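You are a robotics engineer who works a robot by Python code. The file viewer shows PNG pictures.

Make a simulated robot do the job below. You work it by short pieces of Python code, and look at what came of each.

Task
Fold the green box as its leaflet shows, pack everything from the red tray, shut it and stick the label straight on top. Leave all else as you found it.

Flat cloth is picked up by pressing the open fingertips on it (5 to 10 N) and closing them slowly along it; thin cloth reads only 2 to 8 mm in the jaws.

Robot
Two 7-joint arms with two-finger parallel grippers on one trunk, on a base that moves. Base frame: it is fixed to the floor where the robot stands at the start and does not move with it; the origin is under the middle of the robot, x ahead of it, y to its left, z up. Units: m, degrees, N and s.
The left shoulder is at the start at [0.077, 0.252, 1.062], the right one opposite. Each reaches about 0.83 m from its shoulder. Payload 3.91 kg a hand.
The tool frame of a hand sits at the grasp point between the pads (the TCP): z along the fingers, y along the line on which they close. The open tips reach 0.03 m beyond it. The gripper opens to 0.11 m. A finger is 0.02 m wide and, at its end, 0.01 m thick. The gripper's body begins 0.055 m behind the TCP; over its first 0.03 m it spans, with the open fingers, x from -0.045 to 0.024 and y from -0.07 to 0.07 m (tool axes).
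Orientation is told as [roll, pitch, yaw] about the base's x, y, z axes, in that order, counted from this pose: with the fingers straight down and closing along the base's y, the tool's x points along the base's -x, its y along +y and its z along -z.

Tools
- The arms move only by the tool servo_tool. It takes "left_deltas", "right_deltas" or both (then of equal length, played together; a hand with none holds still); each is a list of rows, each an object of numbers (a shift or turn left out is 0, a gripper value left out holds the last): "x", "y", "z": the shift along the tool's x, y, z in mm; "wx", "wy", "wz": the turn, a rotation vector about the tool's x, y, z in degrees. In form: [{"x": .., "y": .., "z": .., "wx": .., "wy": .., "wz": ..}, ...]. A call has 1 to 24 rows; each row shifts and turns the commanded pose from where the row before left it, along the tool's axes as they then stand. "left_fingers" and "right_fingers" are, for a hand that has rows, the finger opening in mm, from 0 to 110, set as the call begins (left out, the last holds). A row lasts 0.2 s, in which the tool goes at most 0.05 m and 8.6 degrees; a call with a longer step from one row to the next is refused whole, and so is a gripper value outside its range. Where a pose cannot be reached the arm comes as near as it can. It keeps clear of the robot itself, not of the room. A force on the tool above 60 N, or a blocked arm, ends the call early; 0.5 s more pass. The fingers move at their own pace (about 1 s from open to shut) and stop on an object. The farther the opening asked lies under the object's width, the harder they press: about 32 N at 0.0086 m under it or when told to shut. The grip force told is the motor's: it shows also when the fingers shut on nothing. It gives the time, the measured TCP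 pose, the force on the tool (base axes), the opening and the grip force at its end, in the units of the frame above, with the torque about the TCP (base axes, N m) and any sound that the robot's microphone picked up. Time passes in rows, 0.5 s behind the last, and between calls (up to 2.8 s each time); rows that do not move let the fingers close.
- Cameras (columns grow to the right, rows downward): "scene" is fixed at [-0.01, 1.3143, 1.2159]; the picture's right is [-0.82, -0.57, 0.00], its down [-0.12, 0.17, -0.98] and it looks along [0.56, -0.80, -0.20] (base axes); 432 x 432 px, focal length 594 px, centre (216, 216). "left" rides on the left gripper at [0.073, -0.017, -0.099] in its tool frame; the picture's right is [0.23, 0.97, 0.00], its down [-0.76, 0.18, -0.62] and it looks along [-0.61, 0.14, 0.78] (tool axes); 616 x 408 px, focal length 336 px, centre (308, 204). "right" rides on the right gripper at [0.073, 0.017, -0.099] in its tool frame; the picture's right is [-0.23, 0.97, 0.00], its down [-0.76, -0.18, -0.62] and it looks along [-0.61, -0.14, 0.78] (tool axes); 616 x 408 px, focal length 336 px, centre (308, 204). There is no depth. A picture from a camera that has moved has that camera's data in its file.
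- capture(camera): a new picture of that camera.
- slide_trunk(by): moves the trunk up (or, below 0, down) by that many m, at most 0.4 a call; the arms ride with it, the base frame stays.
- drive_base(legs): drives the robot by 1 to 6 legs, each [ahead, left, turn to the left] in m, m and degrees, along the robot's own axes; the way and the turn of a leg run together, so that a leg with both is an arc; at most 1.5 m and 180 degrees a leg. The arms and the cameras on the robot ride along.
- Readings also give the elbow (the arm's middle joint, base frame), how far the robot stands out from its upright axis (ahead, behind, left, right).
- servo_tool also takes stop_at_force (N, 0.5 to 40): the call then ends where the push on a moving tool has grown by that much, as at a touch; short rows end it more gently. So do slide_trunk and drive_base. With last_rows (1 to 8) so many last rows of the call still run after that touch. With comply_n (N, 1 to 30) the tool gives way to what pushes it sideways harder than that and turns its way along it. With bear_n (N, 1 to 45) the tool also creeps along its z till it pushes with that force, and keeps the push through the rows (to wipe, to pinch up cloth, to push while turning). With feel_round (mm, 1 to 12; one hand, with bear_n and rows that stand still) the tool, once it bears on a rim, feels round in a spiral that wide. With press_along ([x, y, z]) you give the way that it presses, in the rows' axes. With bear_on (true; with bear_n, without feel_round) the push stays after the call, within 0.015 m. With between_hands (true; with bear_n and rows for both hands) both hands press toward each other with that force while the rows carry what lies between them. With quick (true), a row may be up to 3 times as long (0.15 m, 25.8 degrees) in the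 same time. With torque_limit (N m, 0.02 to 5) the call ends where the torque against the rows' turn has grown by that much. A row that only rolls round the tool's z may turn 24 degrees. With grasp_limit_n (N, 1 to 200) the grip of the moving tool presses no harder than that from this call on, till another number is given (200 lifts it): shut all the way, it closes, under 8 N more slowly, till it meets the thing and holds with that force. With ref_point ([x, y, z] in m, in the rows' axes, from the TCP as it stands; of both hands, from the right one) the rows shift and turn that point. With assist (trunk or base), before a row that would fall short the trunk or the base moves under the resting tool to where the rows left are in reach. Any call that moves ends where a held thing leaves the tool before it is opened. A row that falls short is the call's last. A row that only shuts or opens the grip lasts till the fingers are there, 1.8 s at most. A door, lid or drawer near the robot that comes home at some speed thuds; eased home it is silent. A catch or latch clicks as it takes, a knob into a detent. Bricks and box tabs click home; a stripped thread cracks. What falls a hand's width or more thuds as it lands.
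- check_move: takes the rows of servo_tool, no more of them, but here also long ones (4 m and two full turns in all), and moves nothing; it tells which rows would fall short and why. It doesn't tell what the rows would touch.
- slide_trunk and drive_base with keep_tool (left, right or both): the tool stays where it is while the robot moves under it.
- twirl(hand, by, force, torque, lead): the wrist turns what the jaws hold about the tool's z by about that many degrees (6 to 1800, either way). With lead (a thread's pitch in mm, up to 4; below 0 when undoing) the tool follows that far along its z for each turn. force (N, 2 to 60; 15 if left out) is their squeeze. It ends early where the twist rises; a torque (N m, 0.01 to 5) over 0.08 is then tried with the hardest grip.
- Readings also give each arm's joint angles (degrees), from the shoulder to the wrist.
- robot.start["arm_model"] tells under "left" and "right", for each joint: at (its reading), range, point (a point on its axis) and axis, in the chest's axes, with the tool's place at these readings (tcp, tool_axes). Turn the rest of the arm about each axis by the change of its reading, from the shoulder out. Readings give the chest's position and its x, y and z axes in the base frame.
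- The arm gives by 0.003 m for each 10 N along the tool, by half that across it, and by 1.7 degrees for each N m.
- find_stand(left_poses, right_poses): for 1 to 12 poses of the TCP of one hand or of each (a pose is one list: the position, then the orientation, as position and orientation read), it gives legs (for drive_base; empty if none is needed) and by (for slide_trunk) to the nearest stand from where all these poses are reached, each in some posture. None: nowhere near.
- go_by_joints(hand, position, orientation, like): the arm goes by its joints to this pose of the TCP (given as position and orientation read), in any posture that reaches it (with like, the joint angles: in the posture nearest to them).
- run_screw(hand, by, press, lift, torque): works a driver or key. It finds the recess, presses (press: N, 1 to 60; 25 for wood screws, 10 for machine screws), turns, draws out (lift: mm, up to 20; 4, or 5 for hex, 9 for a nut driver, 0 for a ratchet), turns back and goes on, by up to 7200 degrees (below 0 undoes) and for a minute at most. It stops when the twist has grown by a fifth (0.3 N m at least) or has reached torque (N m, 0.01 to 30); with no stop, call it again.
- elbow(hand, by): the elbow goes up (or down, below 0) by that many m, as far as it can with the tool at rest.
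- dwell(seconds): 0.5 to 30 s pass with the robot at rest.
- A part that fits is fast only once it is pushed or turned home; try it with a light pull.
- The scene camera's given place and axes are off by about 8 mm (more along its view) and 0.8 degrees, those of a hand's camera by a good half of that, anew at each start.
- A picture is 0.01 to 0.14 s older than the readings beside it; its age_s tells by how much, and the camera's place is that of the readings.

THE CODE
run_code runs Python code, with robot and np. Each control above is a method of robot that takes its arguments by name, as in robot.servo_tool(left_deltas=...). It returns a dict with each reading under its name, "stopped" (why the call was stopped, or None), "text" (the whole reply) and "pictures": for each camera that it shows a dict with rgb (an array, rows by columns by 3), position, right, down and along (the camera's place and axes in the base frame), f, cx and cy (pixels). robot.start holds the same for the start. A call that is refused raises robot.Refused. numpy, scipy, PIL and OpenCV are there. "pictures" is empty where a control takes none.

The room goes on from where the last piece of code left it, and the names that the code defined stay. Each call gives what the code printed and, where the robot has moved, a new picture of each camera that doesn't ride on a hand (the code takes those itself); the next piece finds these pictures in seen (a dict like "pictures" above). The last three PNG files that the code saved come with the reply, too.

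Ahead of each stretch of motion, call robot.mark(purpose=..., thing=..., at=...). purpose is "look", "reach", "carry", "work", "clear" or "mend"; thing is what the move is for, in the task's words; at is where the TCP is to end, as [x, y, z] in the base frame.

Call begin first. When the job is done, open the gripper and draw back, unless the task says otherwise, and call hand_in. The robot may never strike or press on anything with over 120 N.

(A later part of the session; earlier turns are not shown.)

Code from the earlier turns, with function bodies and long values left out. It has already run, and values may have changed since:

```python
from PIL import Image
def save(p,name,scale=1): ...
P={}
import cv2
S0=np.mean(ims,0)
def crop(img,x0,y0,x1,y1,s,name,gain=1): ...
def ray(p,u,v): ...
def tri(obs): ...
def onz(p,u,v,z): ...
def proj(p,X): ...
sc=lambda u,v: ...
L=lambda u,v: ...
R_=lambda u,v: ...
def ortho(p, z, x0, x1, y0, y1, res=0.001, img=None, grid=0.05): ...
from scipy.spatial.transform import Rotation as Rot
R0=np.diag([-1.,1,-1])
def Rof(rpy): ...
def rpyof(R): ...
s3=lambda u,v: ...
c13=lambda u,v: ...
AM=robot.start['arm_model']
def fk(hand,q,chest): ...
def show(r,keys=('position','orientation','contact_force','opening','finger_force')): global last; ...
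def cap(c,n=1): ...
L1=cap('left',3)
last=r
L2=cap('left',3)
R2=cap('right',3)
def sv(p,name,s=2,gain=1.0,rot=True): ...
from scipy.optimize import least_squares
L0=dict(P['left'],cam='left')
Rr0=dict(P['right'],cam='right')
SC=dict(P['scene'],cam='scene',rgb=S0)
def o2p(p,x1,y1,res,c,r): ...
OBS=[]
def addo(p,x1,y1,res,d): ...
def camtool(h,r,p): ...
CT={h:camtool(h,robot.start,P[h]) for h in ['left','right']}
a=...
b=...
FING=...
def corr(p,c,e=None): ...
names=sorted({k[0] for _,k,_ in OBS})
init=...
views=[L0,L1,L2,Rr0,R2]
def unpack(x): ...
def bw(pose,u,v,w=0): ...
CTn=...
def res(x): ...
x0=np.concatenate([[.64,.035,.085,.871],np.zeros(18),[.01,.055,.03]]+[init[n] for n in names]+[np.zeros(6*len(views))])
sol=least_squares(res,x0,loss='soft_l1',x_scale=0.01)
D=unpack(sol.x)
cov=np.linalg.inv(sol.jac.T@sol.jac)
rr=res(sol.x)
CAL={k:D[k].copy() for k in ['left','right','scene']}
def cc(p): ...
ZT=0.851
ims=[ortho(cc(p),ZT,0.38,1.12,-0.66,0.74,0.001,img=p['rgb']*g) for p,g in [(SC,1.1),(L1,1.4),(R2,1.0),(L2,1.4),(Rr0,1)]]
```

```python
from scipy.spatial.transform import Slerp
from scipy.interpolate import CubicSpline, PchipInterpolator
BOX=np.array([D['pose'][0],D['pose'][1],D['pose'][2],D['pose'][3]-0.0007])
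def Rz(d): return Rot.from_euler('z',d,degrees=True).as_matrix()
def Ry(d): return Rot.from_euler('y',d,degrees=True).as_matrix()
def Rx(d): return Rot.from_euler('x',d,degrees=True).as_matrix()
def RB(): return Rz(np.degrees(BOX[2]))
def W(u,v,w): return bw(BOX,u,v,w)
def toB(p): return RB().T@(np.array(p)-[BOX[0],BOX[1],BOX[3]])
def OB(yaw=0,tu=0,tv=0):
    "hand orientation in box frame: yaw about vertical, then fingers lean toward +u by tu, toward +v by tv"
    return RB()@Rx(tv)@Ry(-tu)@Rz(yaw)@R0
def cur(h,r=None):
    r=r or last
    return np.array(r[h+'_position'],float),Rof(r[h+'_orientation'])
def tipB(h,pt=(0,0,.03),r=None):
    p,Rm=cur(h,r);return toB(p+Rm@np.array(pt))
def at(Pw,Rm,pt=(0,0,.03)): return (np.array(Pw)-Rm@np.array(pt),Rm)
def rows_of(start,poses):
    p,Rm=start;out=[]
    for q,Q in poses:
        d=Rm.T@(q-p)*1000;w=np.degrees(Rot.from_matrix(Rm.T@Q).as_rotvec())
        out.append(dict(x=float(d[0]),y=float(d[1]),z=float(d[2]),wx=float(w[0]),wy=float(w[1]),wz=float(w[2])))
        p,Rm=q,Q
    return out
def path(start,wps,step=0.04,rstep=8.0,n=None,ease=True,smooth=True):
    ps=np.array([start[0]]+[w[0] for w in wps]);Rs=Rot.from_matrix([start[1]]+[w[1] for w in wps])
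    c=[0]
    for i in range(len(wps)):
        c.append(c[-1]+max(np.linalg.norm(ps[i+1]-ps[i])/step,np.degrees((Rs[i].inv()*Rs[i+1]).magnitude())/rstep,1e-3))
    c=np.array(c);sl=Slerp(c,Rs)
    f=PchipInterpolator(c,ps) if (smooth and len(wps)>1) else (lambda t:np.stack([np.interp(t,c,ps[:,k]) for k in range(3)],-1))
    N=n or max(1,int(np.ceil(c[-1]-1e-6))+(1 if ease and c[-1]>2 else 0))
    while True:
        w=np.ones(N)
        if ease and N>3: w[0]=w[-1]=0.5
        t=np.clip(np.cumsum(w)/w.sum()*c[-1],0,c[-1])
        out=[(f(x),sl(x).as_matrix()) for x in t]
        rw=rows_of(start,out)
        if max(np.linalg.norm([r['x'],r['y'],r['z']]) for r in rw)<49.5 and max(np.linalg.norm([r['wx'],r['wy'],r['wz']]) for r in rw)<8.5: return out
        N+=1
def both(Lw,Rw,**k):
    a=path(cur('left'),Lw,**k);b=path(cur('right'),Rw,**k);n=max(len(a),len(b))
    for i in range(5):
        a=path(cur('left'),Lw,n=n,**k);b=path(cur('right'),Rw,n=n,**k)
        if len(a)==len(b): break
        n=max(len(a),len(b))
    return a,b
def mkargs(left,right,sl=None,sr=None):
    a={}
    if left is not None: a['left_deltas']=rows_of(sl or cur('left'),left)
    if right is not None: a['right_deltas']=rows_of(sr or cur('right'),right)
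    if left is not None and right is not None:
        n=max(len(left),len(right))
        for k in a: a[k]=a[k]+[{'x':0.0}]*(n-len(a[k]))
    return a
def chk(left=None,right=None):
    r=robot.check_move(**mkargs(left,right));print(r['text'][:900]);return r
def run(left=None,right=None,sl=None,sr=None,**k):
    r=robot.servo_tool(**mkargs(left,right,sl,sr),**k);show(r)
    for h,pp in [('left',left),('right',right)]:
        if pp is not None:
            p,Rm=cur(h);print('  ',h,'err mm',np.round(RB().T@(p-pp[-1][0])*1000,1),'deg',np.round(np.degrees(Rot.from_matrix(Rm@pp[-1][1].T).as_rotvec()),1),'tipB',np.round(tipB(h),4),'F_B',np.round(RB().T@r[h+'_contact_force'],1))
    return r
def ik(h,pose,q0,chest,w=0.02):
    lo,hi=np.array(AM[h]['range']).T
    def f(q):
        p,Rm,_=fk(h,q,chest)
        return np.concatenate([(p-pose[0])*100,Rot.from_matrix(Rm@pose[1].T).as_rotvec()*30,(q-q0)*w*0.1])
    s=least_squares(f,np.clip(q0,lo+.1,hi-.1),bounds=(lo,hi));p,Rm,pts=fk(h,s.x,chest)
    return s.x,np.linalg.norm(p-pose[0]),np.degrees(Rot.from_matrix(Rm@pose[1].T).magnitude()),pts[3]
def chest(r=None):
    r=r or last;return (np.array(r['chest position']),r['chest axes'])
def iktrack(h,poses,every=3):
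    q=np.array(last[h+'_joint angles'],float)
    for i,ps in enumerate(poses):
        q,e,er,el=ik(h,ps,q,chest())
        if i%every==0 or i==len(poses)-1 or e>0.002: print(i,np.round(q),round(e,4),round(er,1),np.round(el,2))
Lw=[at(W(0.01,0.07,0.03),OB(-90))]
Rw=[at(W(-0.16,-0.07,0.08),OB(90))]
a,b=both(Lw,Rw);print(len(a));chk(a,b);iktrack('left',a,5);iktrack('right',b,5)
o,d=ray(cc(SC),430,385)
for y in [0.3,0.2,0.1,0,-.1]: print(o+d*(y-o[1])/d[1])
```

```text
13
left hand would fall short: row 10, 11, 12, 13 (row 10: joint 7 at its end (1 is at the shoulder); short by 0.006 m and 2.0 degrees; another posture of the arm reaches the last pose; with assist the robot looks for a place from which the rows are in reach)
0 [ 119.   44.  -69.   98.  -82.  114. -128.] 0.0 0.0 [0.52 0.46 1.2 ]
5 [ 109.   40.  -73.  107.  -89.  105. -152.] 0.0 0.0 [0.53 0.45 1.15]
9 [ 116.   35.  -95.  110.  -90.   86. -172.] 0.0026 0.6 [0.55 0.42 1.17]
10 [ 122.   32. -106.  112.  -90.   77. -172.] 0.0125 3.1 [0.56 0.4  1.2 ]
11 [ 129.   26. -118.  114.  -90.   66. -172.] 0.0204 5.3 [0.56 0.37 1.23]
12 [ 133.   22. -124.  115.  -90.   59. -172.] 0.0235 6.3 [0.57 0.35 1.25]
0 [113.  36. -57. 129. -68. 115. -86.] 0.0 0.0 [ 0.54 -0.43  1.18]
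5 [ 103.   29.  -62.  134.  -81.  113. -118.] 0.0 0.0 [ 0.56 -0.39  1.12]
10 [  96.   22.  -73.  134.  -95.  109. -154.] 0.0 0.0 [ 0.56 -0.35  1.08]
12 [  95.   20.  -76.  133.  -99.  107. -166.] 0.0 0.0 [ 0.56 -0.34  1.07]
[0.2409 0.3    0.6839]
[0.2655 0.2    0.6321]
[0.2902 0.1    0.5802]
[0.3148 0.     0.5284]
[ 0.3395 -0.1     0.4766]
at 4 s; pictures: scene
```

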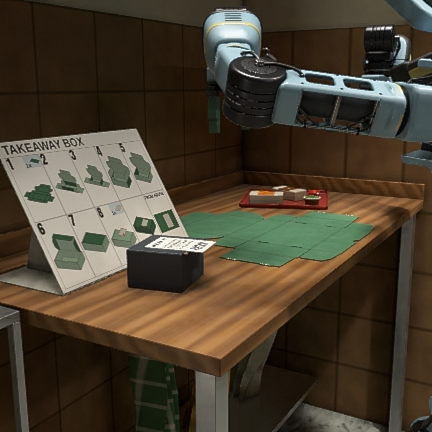

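```python
Lw=[at(W(0.0,0.05,0.025),OB(0))]
Rw=[at(W(-0.21,-0.13,0.12),OB(0,20)),at(W(-0.225,-0.09,0.02),OB(0,35))]
a,b=both(Lw,Rw);print(len(a));r=chk(a,b);iktrack('left',a,5);iktrack('right',b,3)
print(r.keys())
b2=b+path(b[-1],[at(W(-0.205,-0.09,-0.025),OB(0,35)),at(W(-0.12,-0.09,0.045),OB(0,35))])
a2=a+path(a[-1],[at(W(-0.055,0.05,0.0),OB(0))])
r=chk(a2,b2)
```

```text
9
right hand would fall short: row 3, 4, 5, 6, 7, 8, 9 (row 3: joint 4 at its end (1 is at the shoulder); short by 0.025 m and 3.0 degrees; no clear posture reaches the last pose from here; it does with the base -0.071 m ahead and -0.071 to the left; it does with the tool turned by [-19.0, 20.0, -12.0] degrees about the base axes; with assist the robot looks for a place from which the rows are in reach)
0 [ 119.   44.  -69.   98.  -82.  113. -123.] 0.0 0.0 [0.52 0.46 1.2 ]
5 [ 105.   35.  -78.  110.  -95.   99. -103.] 0.0 0.0 [0.55 0.42 1.13]
8 [  98.   27.  -83.  108. -104.   94.  -96.] 0.0 0.0 [0.56 0.38 1.08]
0 [114.  37. -57. 133. -69. 114. -80.] 0.0 0.0 [ 0.54 -0.43  1.18]
2 [123.  36. -74. 144. -77.  99. -73.] 0.0175 2.0 [ 0.54 -0.42  1.22]
3 [ 149.   29. -103.  144.  -77.   74.  -73.] 0.0397 4.7 [ 0.51 -0.39  1.33]
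4 [ 168.    9. -122.  144.  -78.   48.  -67.] 0.0553 6.7 [ 0.46 -0.28  1.43]
5 [ 170.   -8. -124.  144.  -90.   41.  -46.] 0.0637 7.6 [ 0.45 -0.18  1.43]
6 [ 166.  -23. -122.  144. -106.   47.  -20.] 0.0629 7.1 [ 0.45 -0.1   1.39]
7 [ 137.  -23. -125.  144. -118.   80.  -12.] 0.0509 5.4 [ 0.54 -0.1   1.27]
8 [ 127.  -23. -128.  144. -124.   91.  -10.] 0.0409 4.2 [ 0.55 -0.1   1.21]
dict_keys(['stopped', 'text', 'right hand would fall short', 'pictures'])
right hand would fall short: row 3, 4, 5, 6, 7, 8, 9, 10 (row 3: joint 4 at its end (1 is at the shoulder); short by 0.025 m and 3.0 degrees; the last pose is in reach with the trunk moved by 0.05 m; with assist the robot looks for a place from which the rows are in reach)
at 4 s; pictures: scene
```

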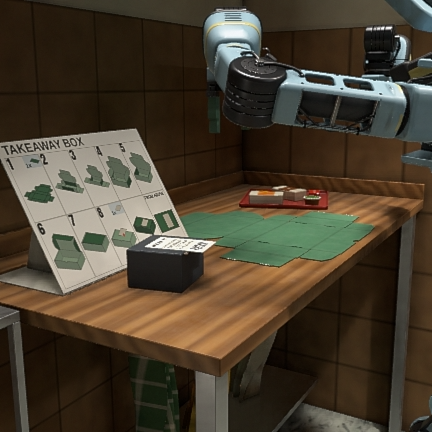

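```python
Lw=[at(W(0.0,0.055,0.025),OB(0))]
Rw=[at(W(-0.164,-0.085,0.025),OB(0,-1))]
a,b=both(Lw,Rw);print(len(a));r=chk(a,b)
if 'fall short' not in r['text']:
    robot.mark(purpose='reach',thing='green box',at=list(map(float,a[-1][0])))
    run(a,b,left_fingers=90,right_fingers=0)
    L3=cap('left',3);R3=cap('right',3)
    sv(L3,'l.png',2,1.5,False);sv(R3,'r.png',2,1.3,False)
```

```text
9
every row is in reach
t 6.3 stopped None
  left [0.6462, 0.0857, 0.9051] [0.1, 0.2, 5.0] [0.2, -1.5, 0.2] 0.09 0.1 q [105.8, 28.3, -92.2, 107.7, -98.6, 86.6, -95.1] elb [0.5648, 0.3828, 1.1208]
  right [0.4915, -0.0674, 0.9058] [0.0, 0.8, 4.8] [0.5, -0.3, 0.5] 0.0 25.3 q [103.9, 25.0, -95.4, 133.8, -102.6, 89.3, -75.6] elb [0.5686, -0.3681, 1.1029]
   ["left joints allow a turn about the tool's z of: [70.0, -270.0]", "right joints allow a turn about the tool's z of: [250.0, -100.0]"]
   left err mm [ 3.1 -0.4 -0.7] deg [0.1 0.2 0. ] tipB [0.003  0.0547 0.0243] F_B [ 0.1 -1.5  0.2]
   right err mm [-0.9  0.6 -0. ] deg [ 0.  -0.2 -0.2] tipB [-0.1648 -0.0844  0.025 ] F_B [ 0.5 -0.3  0.5]
at 6 s; pictures: scene, l.png, r.png
```

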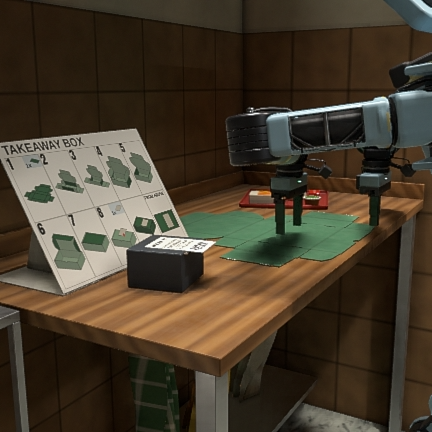

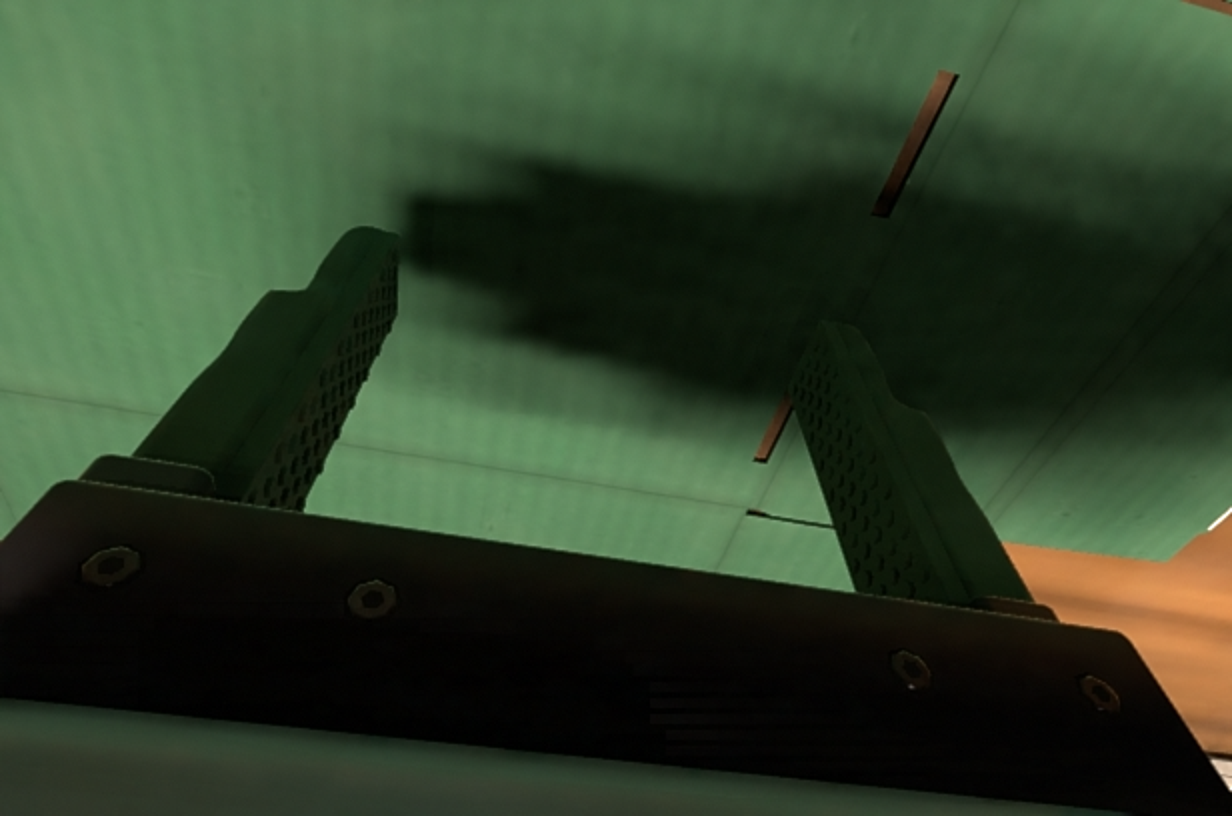

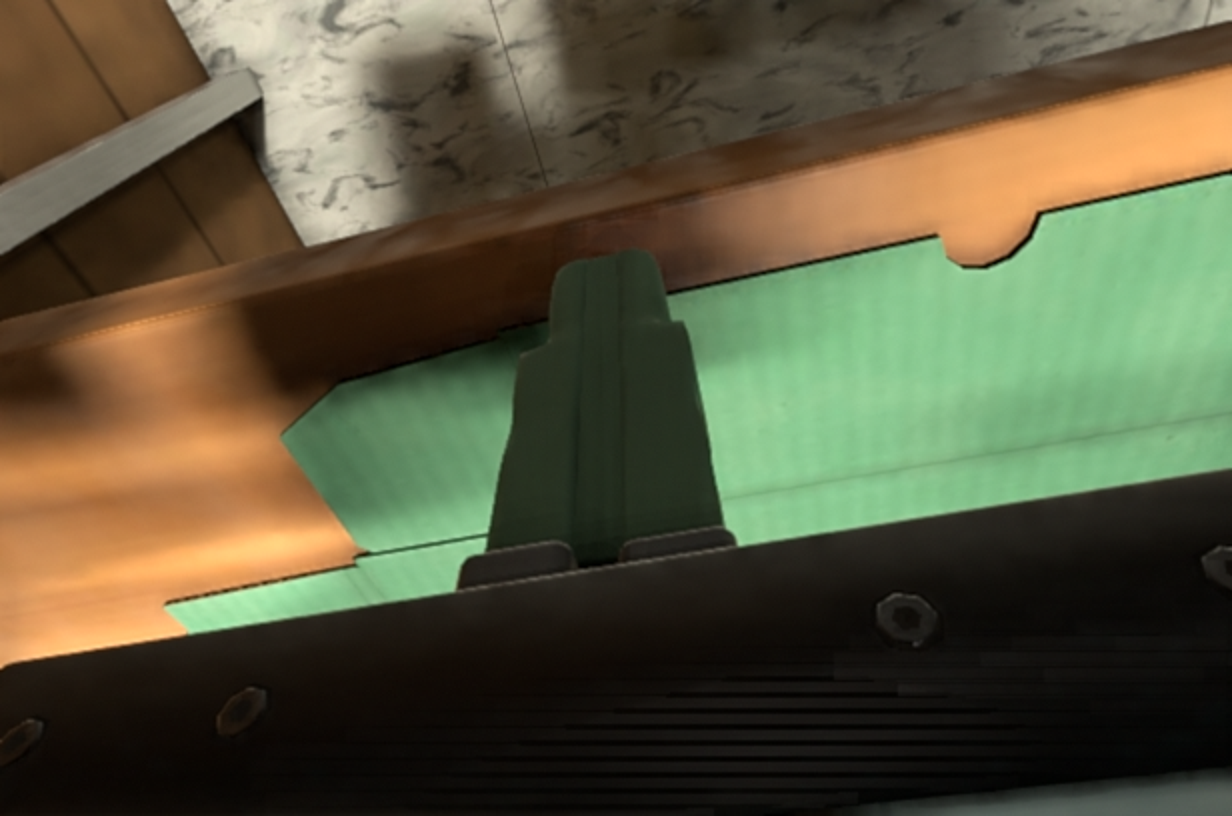

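```python
for k,(u,v) in {('slot',-1,1):(915,143),('cor',1,1):(748,512),('in',1,1):(1168,561)}.items(): OBS.append((L3,k,np.array([u/2,v/2])))
for k,(u,v) in {('ear',-1,-1):(281,435),('ear2',-1,-1):(337,383),('out',-1,-1):(355,566),('in',-1,-1):(165,603),('ft',-1,-1):(498,334),('notch',-1,-1):(938,236),('notch',-1,1):(1040,213)}.items(): OBS.append((R3,k,np.array([u/2,v/2])))
OBS.append((Rr0,('ft',-1,-1),np.array([270+752/6,160+298/6])));OBS.append((L0,('ft',-1,1),np.array([140+78/5,27/5])))
init.update({k:D[k] for k in names});init['ft']=(.15,.118);init['notch']=(.15,.013)
def refit():
    global names,D,sol,CAL
    names=sorted({k[0] for _,k,_ in OBS})
    x0=np.concatenate([D['pose'],D['left'],D['right'],D['scene'],D['fing']]+[init[n] for n in names]+[np.zeros(6*len(views))])
    sol=least_squares(res,x0,loss='soft_l1',x_scale=0.01);D=unpack(sol.x)
    cov=np.linalg.inv(sol.jac.T@sol.jac);print('sd pose',np.sqrt(np.diag(cov))[:4])
    for k,v in D.items():
        if k!='e':print(k,v)
    rr=res(sol.x)
    for i,(p,k,uv) in enumerate(OBS):
        if np.abs(rr[2*i:2*i+2]).max()>2.5: print(p['cam'],k,rr[2*i:2*i+2]*.5)
    CAL={k:D[k].copy() for k in ['left','right','scene']}
views+= [L3,R3];refit()
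p,Rm=cur('left')
robot.mark(purpose='work',thing='green box',at=[float(p[0]),float(p[1]),0.882])
r=run(left=path(cur('left'),[(p+[0,0,-0.034],OB(0))],step=0.004,ease=False),stop_at_force=4)
print(r['text'])
```

```text
sd pose [0.001  0.0004 0.0018 0.0018]
pose [0.6477 0.0308 0.0877 0.8508]
left [ 0.0027  0.0005  0.0055  0.0016 -0.0014  0.0011]
right [-0.0039  0.0063  0.0083 -0.0012 -0.0003  0.0124]
scene [-0.0093 -0.0075  0.006  -0.002   0.0053 -0.0036]
fing [0.0096 0.0552 0.0296]
cor [0.0782 0.118 ]
df [0.2691 0.1732]
dn [0.2141 0.1731]
dr [0.1514 0.1099]
ear [0.1313 0.1895]
ear2 [0.144  0.1653]
ft [0.1486 0.1184]
in [0.0706 0.2711]
lid [0.2988 0.1094]
notch [0.1495 0.0111]
out [0.0774 0.1943]
slot [0.0407 0.1142]
right ('out', -1, -1) [-0.3426 -4.1029]
t 8.4 stopped stopped in row 8 (left hand): the force on the tool changed by as much as was asked; the commanded pose now lies on the row's line, as far along as the tool got
  left [0.644, 0.0858, 0.883] [0.0, 0.1, 4.8] [-0.3, 0.2, 1.2] 0.09 0.0 q [103.6, 28.2, -93.5, 107.1, -101.0, 84.8, -95.3] elb [0.5618, 0.3826, 1.1062]
  right [0.4922, -0.0683, 0.9061] [0.1, 0.8, 4.8] [0.1, -0.1, 0.2] 0.0 24.6 q [103.9, 25.1, -95.4, 133.8, -102.6, 89.3, -75.7] elb [0.569, -0.3664, 1.1063]
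   ["left joints allow a turn about the tool's z of: [70.0, -280.0]", "stopped in row 8 (left hand): the force on the tool changed by as much as was asked; the commanded pose now lies on the row's line, as far along as the tool got"]
   left err mm [-2.2  0.3 11.9] deg [-0.   0.1 -0.2] tipB [0.0008 0.0549 0.0022] F_B [-0.3  0.2  1.2]
time: 8.4
left_position: [0.644, 0.0858, 0.883]
left_orientation: [0.0, 0.1, 4.8]
left_contact_force: [-0.3, 0.2, 1.2]
left_ft_torque: [0.03, -0.01, -0.03]
left_opening: 0.09
left_finger_force: 0.0
left_joint angles: [103.6, 28.2, -93.5, 107.1, -101.0, 84.8, -95.3]
left_elbow: [0.5618, 0.3826, 1.1062]
right_position: [0.4922, -0.0683, 0.9061]
right_orientation: [0.1, 0.8, 4.8]
right_contact_force: [0.1, -0.1, 0.2]
right_ft_torque: [-0.05, 0.04, 0.02]
right_opening: 0.0
right_finger_force: 24.6
right_joint angles: [103.9, 25.1, -95.4, 133.8, -102.6, 89.3, -75.7]
right_elbow: [0.569, -0.3664, 1.1063]
left joints allow a turn about the tool's z of: [70.0, -280.0]
trunk travel left (down, up): [-0.425, 0.089]
robot x, y, heading: [0.1999, -0.0037, 0.1]
stands out: [0.488, 0.28, 0.443, 0.431]
chest position: [0.2415, -0.0004, 1.1722]
chest axes: [[0.9133, -0.003, -0.4073], [0.0032, 1.0, 0.0], [0.4073, -0.0013, 0.9133]]
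stopped in row 8 (left hand): the force on the tool changed by as much as was asked; the commanded pose now lies on the row's line, as far along as the tool got
at 8 s; pictures: scene
```

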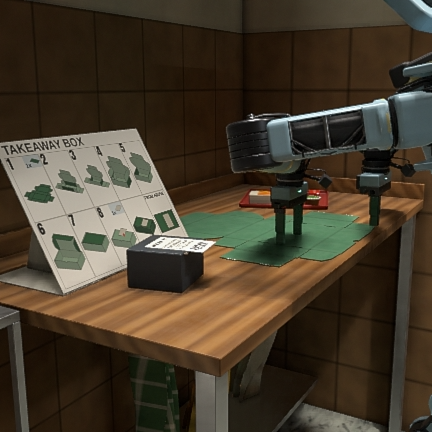

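```python
BOX=np.array([D['pose'][0],D['pose'][1],D['pose'][2],0.851])
r=robot.servo_tool(left_deltas=[{'x':0.0}]*3,bear_n=20,bear_on=True);show(r)
p,Rm=cur('right')
tgt=at(W(-0.163,-0.085,-0.005),OB(0,-1))
robot.mark(purpose='reach',thing='front wall of the green box',at=list(map(float,tgt[0])))
r=run(right=path(cur('right'),[at(W(-0.163,-0.085,0.005),OB(0,-1))],step=0.01,ease=False)+path(at(W(-0.163,-0.085,0.005),OB(0,-1)),[tgt],step=0.0015,ease=False),stop_at_force=3)
R4=cap('right',3);sv(R4,'r.png',2,1.5,False)
```

```text
t 9.2 stopped None
  left [0.6438, 0.0858, 0.8828] [0.0, -0.1, 4.8] [-1.3, 4.2, 20.7] 0.09 0.0 q [103.5, 28.1, -93.5, 107.0, -101.4, 84.7, -95.3] elb [0.5618, 0.3826, 1.1062]
  right [0.4919, -0.0677, 0.9055] [-0.1, 0.7, 4.8] [0.5, 0.4, -0.1] 0.0 25.0 q [103.8, 25.1, -95.5, 133.8, -102.7, 89.2, -75.8] elb [0.569, -0.3664, 1.1063]
   ["left joints allow a turn about the tool's z of: [70.0, -280.0]"]
t 11.9 stopped stopped in row 9 (right hand): the force on the tool changed by as much as was asked; the commanded pose now lies on the row's line, as far along as the tool got
  left [0.6438, 0.0858, 0.8828] [0.0, -0.1, 4.8] [-2.3, 2.5, 18.9] 0.09 0.0 q [103.5, 28.2, -93.5, 107.1, -101.4, 84.7, -95.3] elb [0.564, 0.3819, 1.1052]
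  right [0.4917, -0.0676, 0.8802] [-0.1, 0.7, 4.8] [0.9, 0.0, 0.1] 0.0 25.1 q [101.2, 25.1, -98.2, 132.2, -107.0, 87.8, -76.7] elb [0.5623, -0.3681, 1.0907]
   ["right joints allow a turn about the tool's z of: [260.0, -100.0]", "stopped in row 9 (right hand): the force on the tool changed by as much as was asked; the commanded pose now lies on the row's line, as far along as the tool got"]
   right err mm [-1.5  0.7  4.2] deg [-0.1 -0.3 -0.2] tipB [-0.1644 -0.0844 -0.0008] F_B [ 0.9 -0.1  0.1]
at 12 s; pictures: scene, r.png
```

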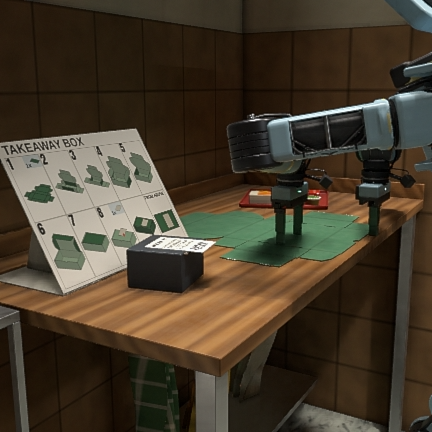

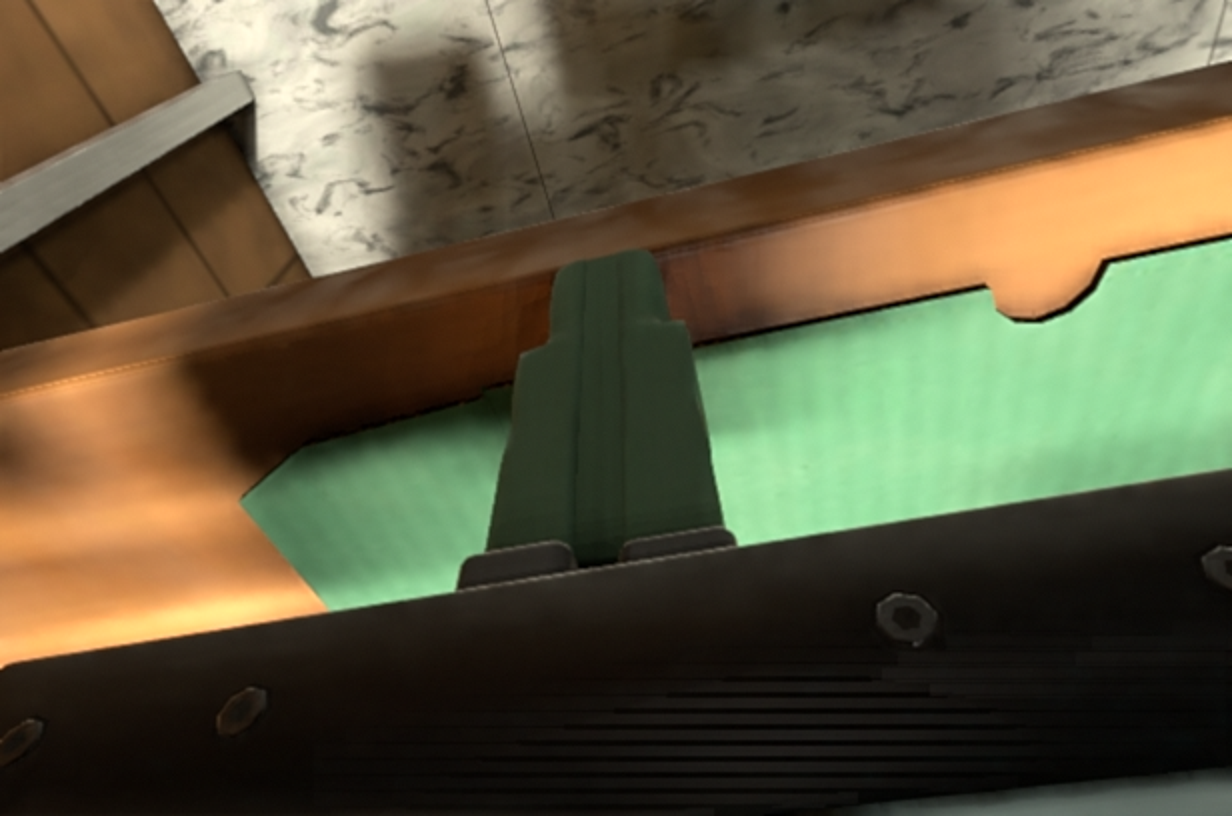

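```python
def rel(h,ds,start=None):
    "box-frame shifts (mm) as successive rows"
    p,Rm=start or cur(h);out=[]
    for d in ds:
        p=p+RB()@np.array(d)/1000;out.append((p,Rm))
    return out
robot.mark(purpose='work',thing='front wall of the green box',at=list(map(float,W(-0.158,-0.085,0.03))))
r=run(right=rel('right',[(1.5,0,-0.25)]+[(1.2,0,0)]*7),stop_at_force=4)
```

```text
t 13.3 stopped stopped in row 4 (right hand): the force on the tool changed by as much as was asked; the commanded pose now lies on the row's line, as far along as the tool got
  left [0.6438, 0.0858, 0.8828] [0.0, -0.1, 4.8] [-1.9, 3.7, 19.1] 0.09 0.1 q [103.5, 28.2, -93.5, 107.1, -101.4, 84.7, -95.3] elb [0.564, 0.3819, 1.1052]
  right [0.4936, -0.0674, 0.8794] [-0.1, 0.6, 4.7] [1.7, -0.2, 2.0] 0.0 24.9 q [101.2, 25.2, -98.1, 131.9, -107.0, 87.7, -77.1] elb [0.5622, -0.3662, 1.0899]
   ["right joints allow a turn about the tool's z of: [260.0, -100.0]", "stopped in row 4 (right hand): the force on the tool changed by as much as was asked; the commanded pose now lies on the row's line, as far along as the tool got"]
   right err mm [-8.   0.  -0.6] deg [ 0.  -0.1 -0.1] tipB [-0.1624 -0.0844 -0.0016] F_B [ 1.7 -0.3  2. ]
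at 13 s; pictures: scene
```

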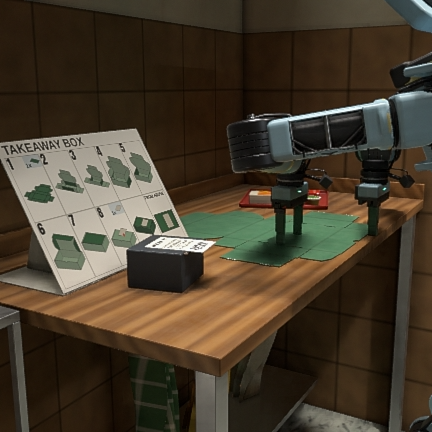

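```python
r=run(right=rel('right',[(1.5,0,0.3),(2,0,0),(1.5,0,0),(0,0,0),(0,0,0),(0,0,0)]))
R5=cap('right',3);sv(R5,'r.png',2,1.5,False)
print([l for l in r['text'].split('\n') if 'force' in l or 'torque' in l])
```

```text
t 14.5 stopped None
  left [0.6439, 0.0857, 0.8829] [0.0, -0.2, 4.9] [-1.6, 3.2, 19.2] 0.09 0.1 q [103.5, 28.1, -93.5, 107.0, -101.5, 84.7, -95.2] elb [0.564, 0.3819, 1.1052]
  right [0.4978, -0.0679, 0.881] [-0.1, 1.0, 5.0] [-3.1, 0.4, -0.2] 0.0 24.6 q [101.3, 25.5, -97.9, 131.2, -106.3, 87.5, -78.2] elb [0.5611, -0.3702, 1.091]
   ["right joints allow a turn about the tool's z of: [260.0, -100.0]"]
   right err mm [-0.9 -0.9  1.3] deg [-0.   0.4  0.3] tipB [-0.1585 -0.0852  0.    ] F_B [-3.1  0.7 -0.2]
['left_contact_force: [-1.6, 3.2, 19.2]', 'left_mean force: [-1.48, 3.02, 18.82]', 'left_ft_torque: [0.04, 0.06, 0.02]', 'left_finger_force: 0.1', 'right_contact_force: [-3.1, 0.4, -0.2]', 'right_mean force: [-3.91, -0.69, 0.07]', 'right_ft_torque: [-0.01, 0.08, 0.0]', 'right_finger_force: 24.6']
at 15 s; pictures: scene, r.png
```

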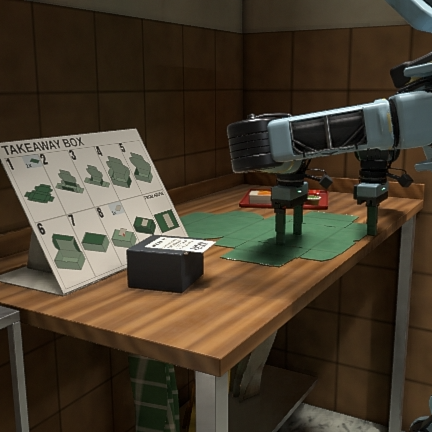

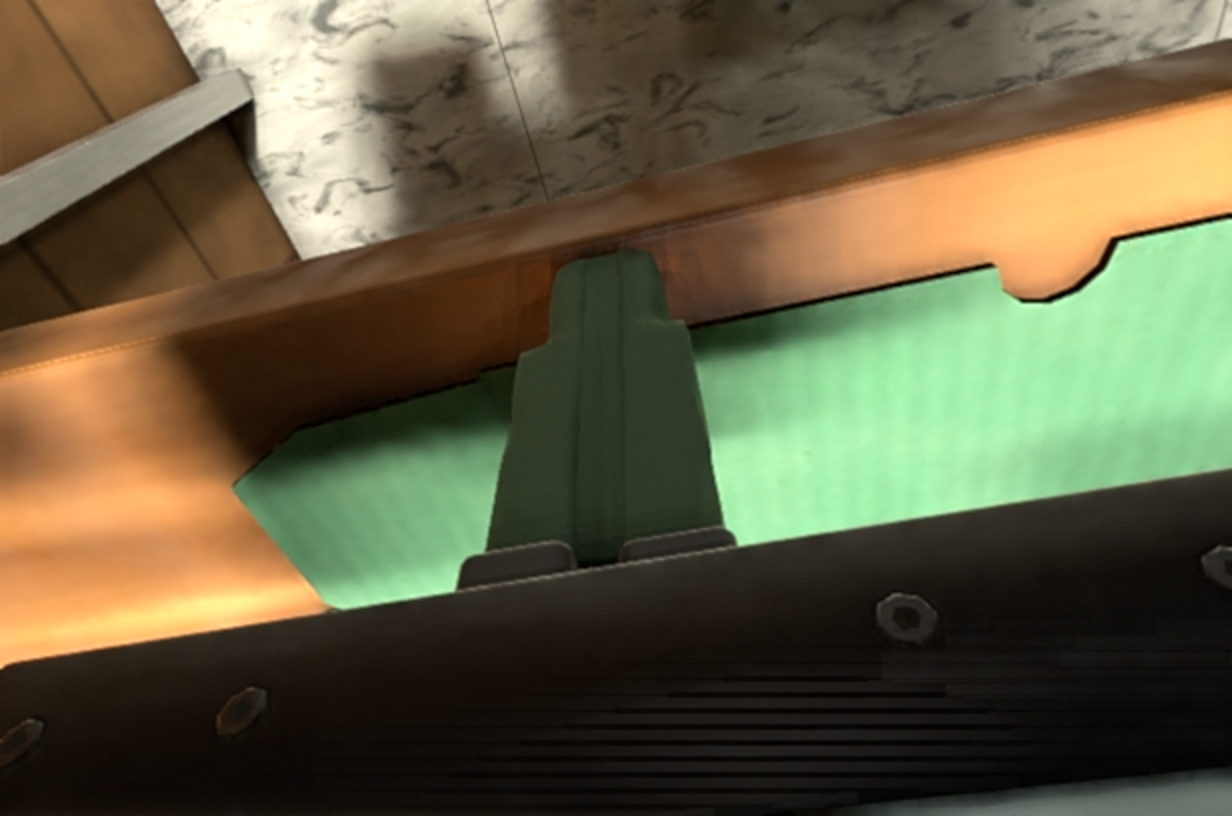

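```python
def arcsteps(H,ths,th0=0,extra=None):
    out=[];t0=np.radians(th0)
    for i,t in enumerate(np.radians(ths)):
        out.append([H*(np.cos(t0)-np.cos(t))+(extra[i] if extra and i<len(extra) else 0),0,H*(np.sin(t)-np.sin(t0))]);t0=t
    return out
robot.mark(purpose='work',thing='front wall of the green box',at=list(map(float,W(-0.151,-0.085,0.06))))
r=run(right=rel('right',arcsteps(71,[2,5,9,13,17,21,25],extra=[0.5,0.2])+[(0,0,0)]*2))
print(r['right_mean force'])
R6=cap('right',2);sv(R6,'r.png',2,1.5,False)
```

```text
t 17.2 stopped None
  left [0.6441, 0.0856, 0.8828] [0.0, -0.2, 5.0] [-1.2, 1.1, 18.9] 0.09 0.1 q [103.5, 28.2, -93.5, 107.1, -101.5, 84.7, -95.1] elb [0.564, 0.3819, 1.1052]
  right [0.5068, -0.0679, 0.9096] [-0.1, 0.9, 5.0] [0.1, -0.1, 0.3] 0.0 24.8 q [104.2, 25.7, -94.4, 131.3, -101.4, 89.2, -79.1] elb [0.5661, -0.37, 1.1075]
   ["right joints allow a turn about the tool's z of: [260.0, -90.0]"]
   right err mm [ 1.6 -0.8 -1.4] deg [ 0.  -0.1  0. ] tipB [-0.1495 -0.086   0.0286] F_B [ 0.1 -0.1  0.3]
[0.02, 0.06, -0.38]
at 17 s; pictures: scene, r.png
```

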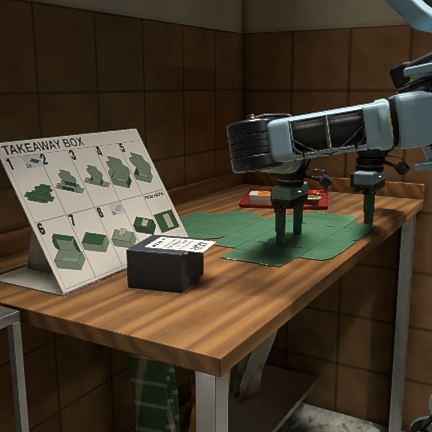

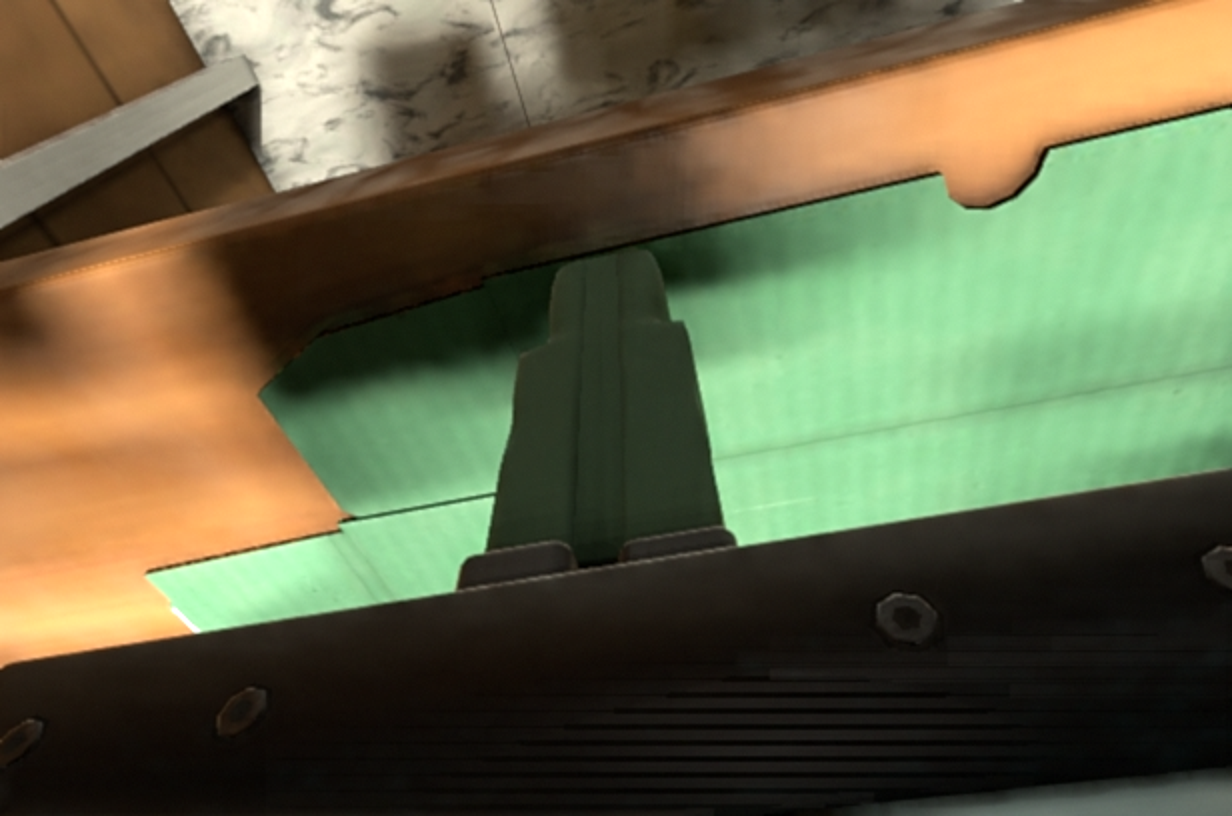

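```python
DIM=dict(a=0.0780,b=0.1195,H=0.071,be=0.1183,Ho=0.0748,br=0.007,Hi=0.0698,Hb=0.0725,Ll=0.1483,bl=0.1097,Ht=0.069,t=0.0015)
ANG=dict(f=0,b=0,lid=0,tuck=0,efl=0,efr=0,ebl=0,ebr=0,sl=0,sr=0,s1l=0,s1r=0,s2l=0,s2r=0,dl=0,dr=0)
def model(A,box=None):
    d=DIM;box=BOX if box is None else box
    Rb=Rz(np.degrees(box[2]));O=np.array([box[0],box[1],box[3]+d['t']])
    out={};fr={}
    def panel(name,o,e,s,n,ang,pts):
        # o hinge point, e outward dir (flat), s along hinge, n inside normal; pts (r,s)
        t=np.radians(ang);e2=e*np.cos(t)+n*np.sin(t);n2=n*np.cos(t)-e*np.sin(t)
        out[name]=np.array([o+e2*r+s*q for r,q in pts]);fr[name]=(o,e2,s,n2);return e2,n2
    U,V,Z=Rb.T
    a,b,be=d['a'],d['b'],d['be']
    out['base']=np.array([O+U*x+V*y for x,y in [(a,b),(a,-b),(-a,-b),(-a,b)]]);fr['base']=(O,U,V,Z)
    for su in (1,-1):
        for sv_ in (1,-1): out['slot%d%d'%(su,sv_)]=np.array([O+U*(su*.0407+x)+V*(sv_*.1142+y) for x,y in [(.016,.0022),(.016,-.0022),(-.016,-.0022),(-.016,.0022)]])
    ear=[(0.002,0),(0.002,.0675),(.006,.0712),(.0533,.0712),(.066,.047),(.0685,0)]
    for nm,su,H in [('f',-1,d['H']),('b',1,d['Hb'])]:
        pts=[(0,be),(H,be),(H,.011),(H-.011,.005),(H-.011,-.005),(H,-.011),(H,-be),(0,-be)] if nm=='f' else [(0,be),(H,be),(H,-be),(0,-be)]
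        e,n=panel(nm,O+U*su*a,U*su,V,Z,A[nm],pts)
        for sn,sv_ in [('l',1),('r',-1)]:
            panel('e'+nm+sn,O+U*su*a+V*sv_*be,V*sv_,e,n,A['e'+nm+sn],[(r,s) for s,r in ear])
        if nm=='b':
            o=O+U*a+e*H;bl=d['bl'];Ll=d['Ll']
            e,n=panel('lid',o,e,V,n,A['lid'],[(0,bl),(Ll,bl),(Ll,-bl),(0,-bl)])
            panel('tuck',o+e*Ll,e,V,n,A['tuck'],[(0,.1045),(.052,.1045),(.064,.1),(.069,.088),(.069,-.088),(.064,-.1),(.052,-.1045),(0,-.1045)])
            for sn,sv_ in [('l',1),('r',-1)]:
                panel('d'+sn,o+V*sv_*bl,V*sv_,e,n,A['d'+sn],[(0,.002),(.012,.005),(.03,.017),(.048,.039),(.0634,.0636),(.0634,.1186),(0,.1405)])
    for sn,sv_ in [('l',1),('r',-1)]:
        o=O+V*sv_*b
        e,n=panel('s'+sn,o,V*sv_,U,Z,A['s'+sn],[(0,.0774),(d['Ho'],.0774),(d['Ho'],-.0774),(0,-.0774)]);o=o+e*d['Ho']
        e,n=panel('s1'+sn,o,e,U,n,A['s1'+sn],[(0,.074),(d['br'],.074),(d['br'],-.074),(0,-.074)]);o=o+e*d['br'];Hi=d['Hi']
        panel('s2'+sn,o,e,U,n,A['s2'+sn],[(0,.074),(Hi,.0706),(Hi,.054),(Hi+.003,.054),(Hi+.003,.028),(Hi,.028),(Hi,-.028),(Hi+.003,-.028),(Hi+.003,-.054),(Hi,-.054),(Hi,-.0706),(0,-.074)])
    return out,fr
def drawpoly(im,q,pts,s,col,closed=True,off=(0,0)):
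    pts=np.asarray(pts);N=len(pts)
    for i in range(N if closed else N-1):
        seg=np.linspace(pts[i],pts[(i+1)%N],12);ok=((seg-q['position'])@q['along'])>0.02
        if ok.sum()<2: continue
        uv=(proj(q,seg[ok])-off)*s-0.5
        cv2.polylines(im,[np.int32(np.round(np.clip(uv,-5000,5000)*8))],False,col,1,cv2.LINE_AA,3)
def overlay(p,name,A=None,s=2,gain=1.4,win=None,box=None,gamma=0.8,lines=True,extra=None):
    A=A or ANG;q=cc(p);img=p['rgb'];off=(0,0)
    if win: img=img[win[1]:win[3],win[0]:win[2]];off=win[:2]
    im=cv2.resize((np.clip(img*gain/255,0,1)**gamma*255).astype(np.uint8),None,fx=s,fy=s,interpolation=cv2.INTER_CUBIC)
    if lines:
        for k,pts in model(A,box)[0].items(): drawpoly(im,q,pts,s,(255,60,255),off=off)
    for pts in (extra or []): drawpoly(im,q,pts,s,(0,255,255),off=off)
    if name: Image.fromarray(im).save(name)
    return im
overlay(R6,'a.png');overlay(R4,'b.png')
L4=cap('left',2);overlay(L4,'c.png',gain=1.8)
```

```text
at 17 s; pictures: a.png, b.png, c.png
```

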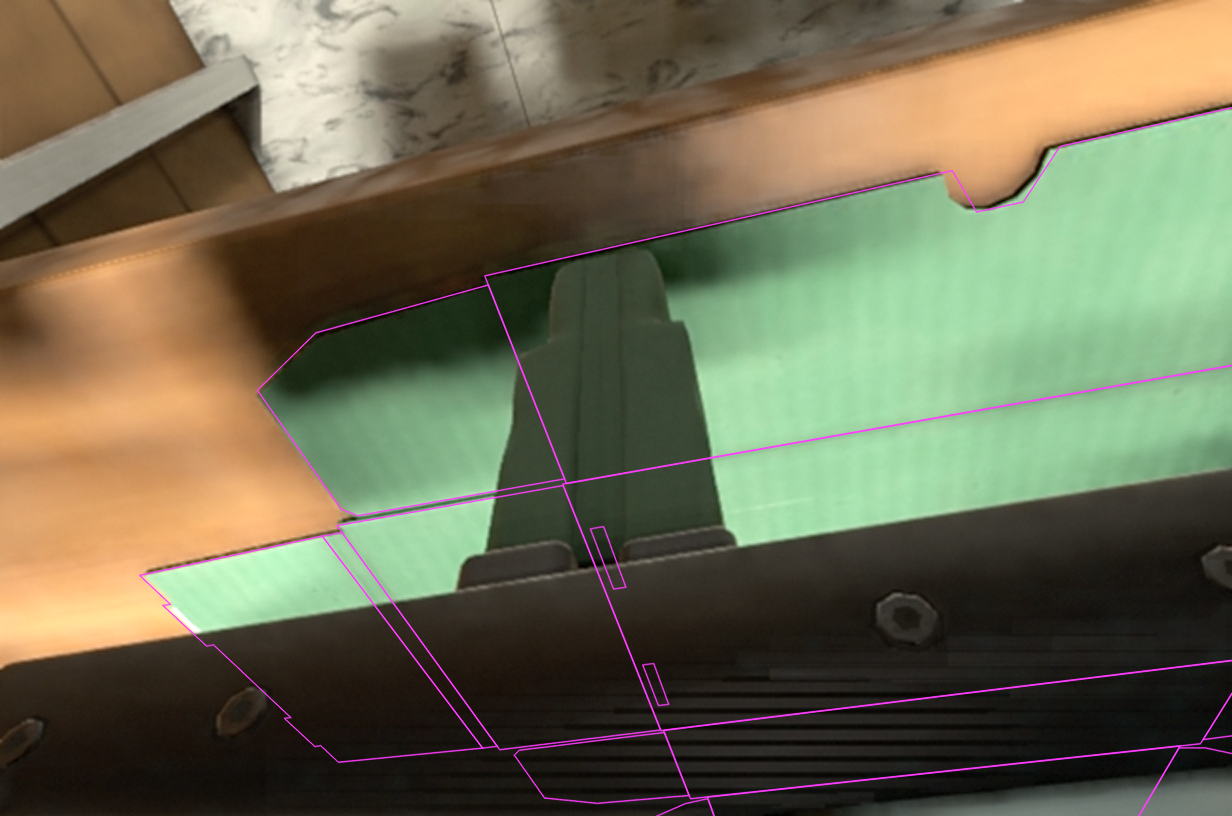

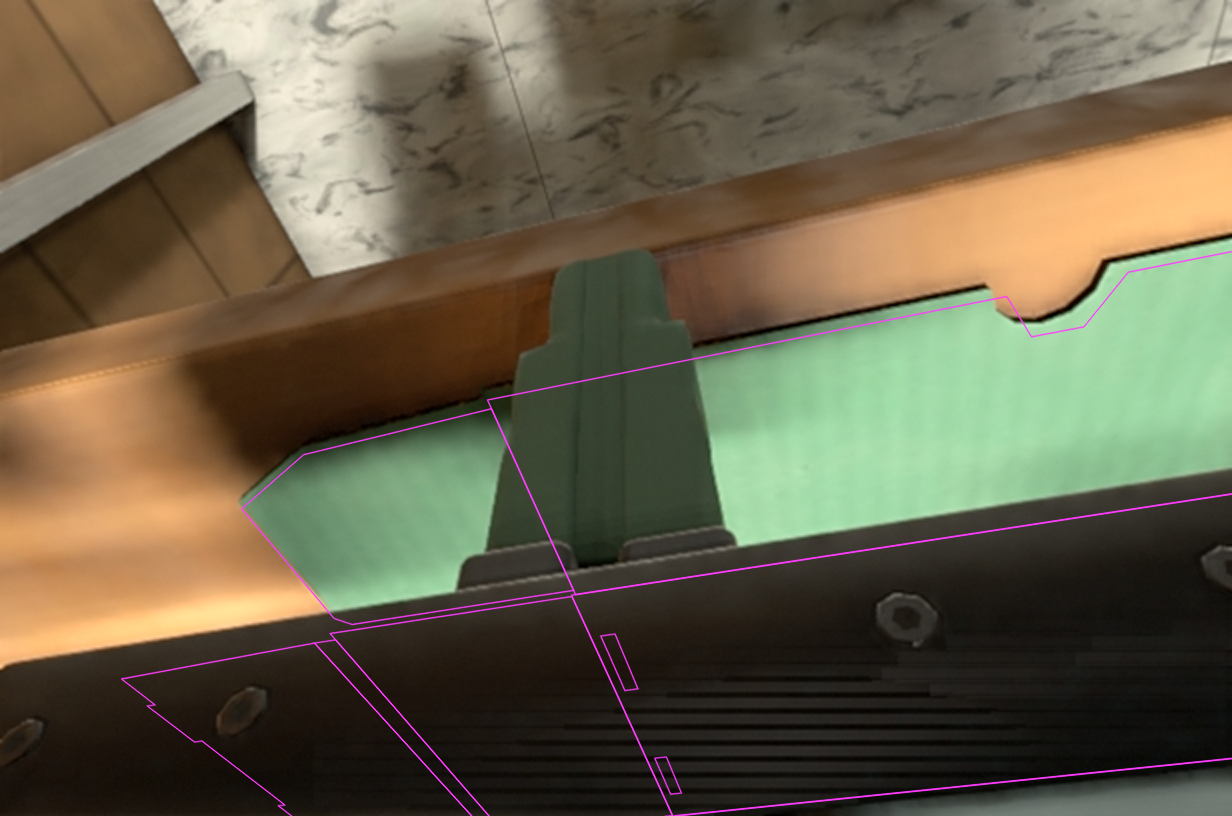

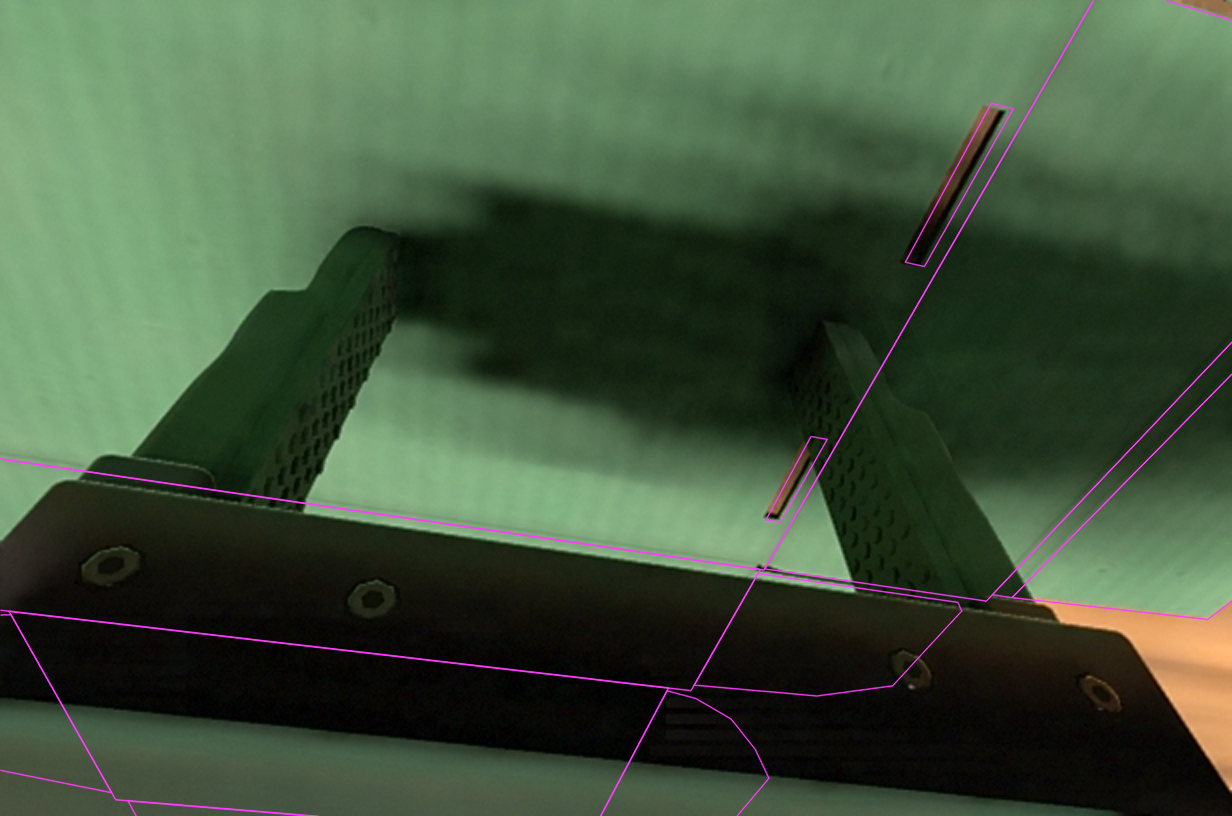

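```python
S1=cap('scene',8)
def greenfrac(img):
    img=img.astype(float);return (img[...,1]-img[...,0])/(img.sum(-1)+10)
w=(215,205,385,275)
a=S0[w[1]:w[3],w[0]:w[2]];b=S1['rgb'][w[1]:w[3],w[0]:w[2]]
dd=np.clip(128+(greenfrac(b)-greenfrac(a))*1200,0,255)
im=np.vstack([a*1.3,b*1.3,np.stack([dd]*3,-1)])
Image.fromarray(np.clip(im,0,255).astype(np.uint8)).resize((im.shape[1]*7,im.shape[0]*7),Image.BICUBIC).save('a.png')
a=cv2.resize(R5['rgb'][110:170,440:616]*1.3,None,fx=7,fy=7,interpolation=cv2.INTER_CUBIC);b=cv2.resize(R6['rgb'][50:110,440:616]*1.3,None,fx=7,fy=7,interpolation=cv2.INTER_CUBIC)
Image.fromarray(np.clip(np.vstack([a,b]),0,255).astype(np.uint8)).save('b.png')
```

```text
at 17 s; pictures: a.png, b.png
```

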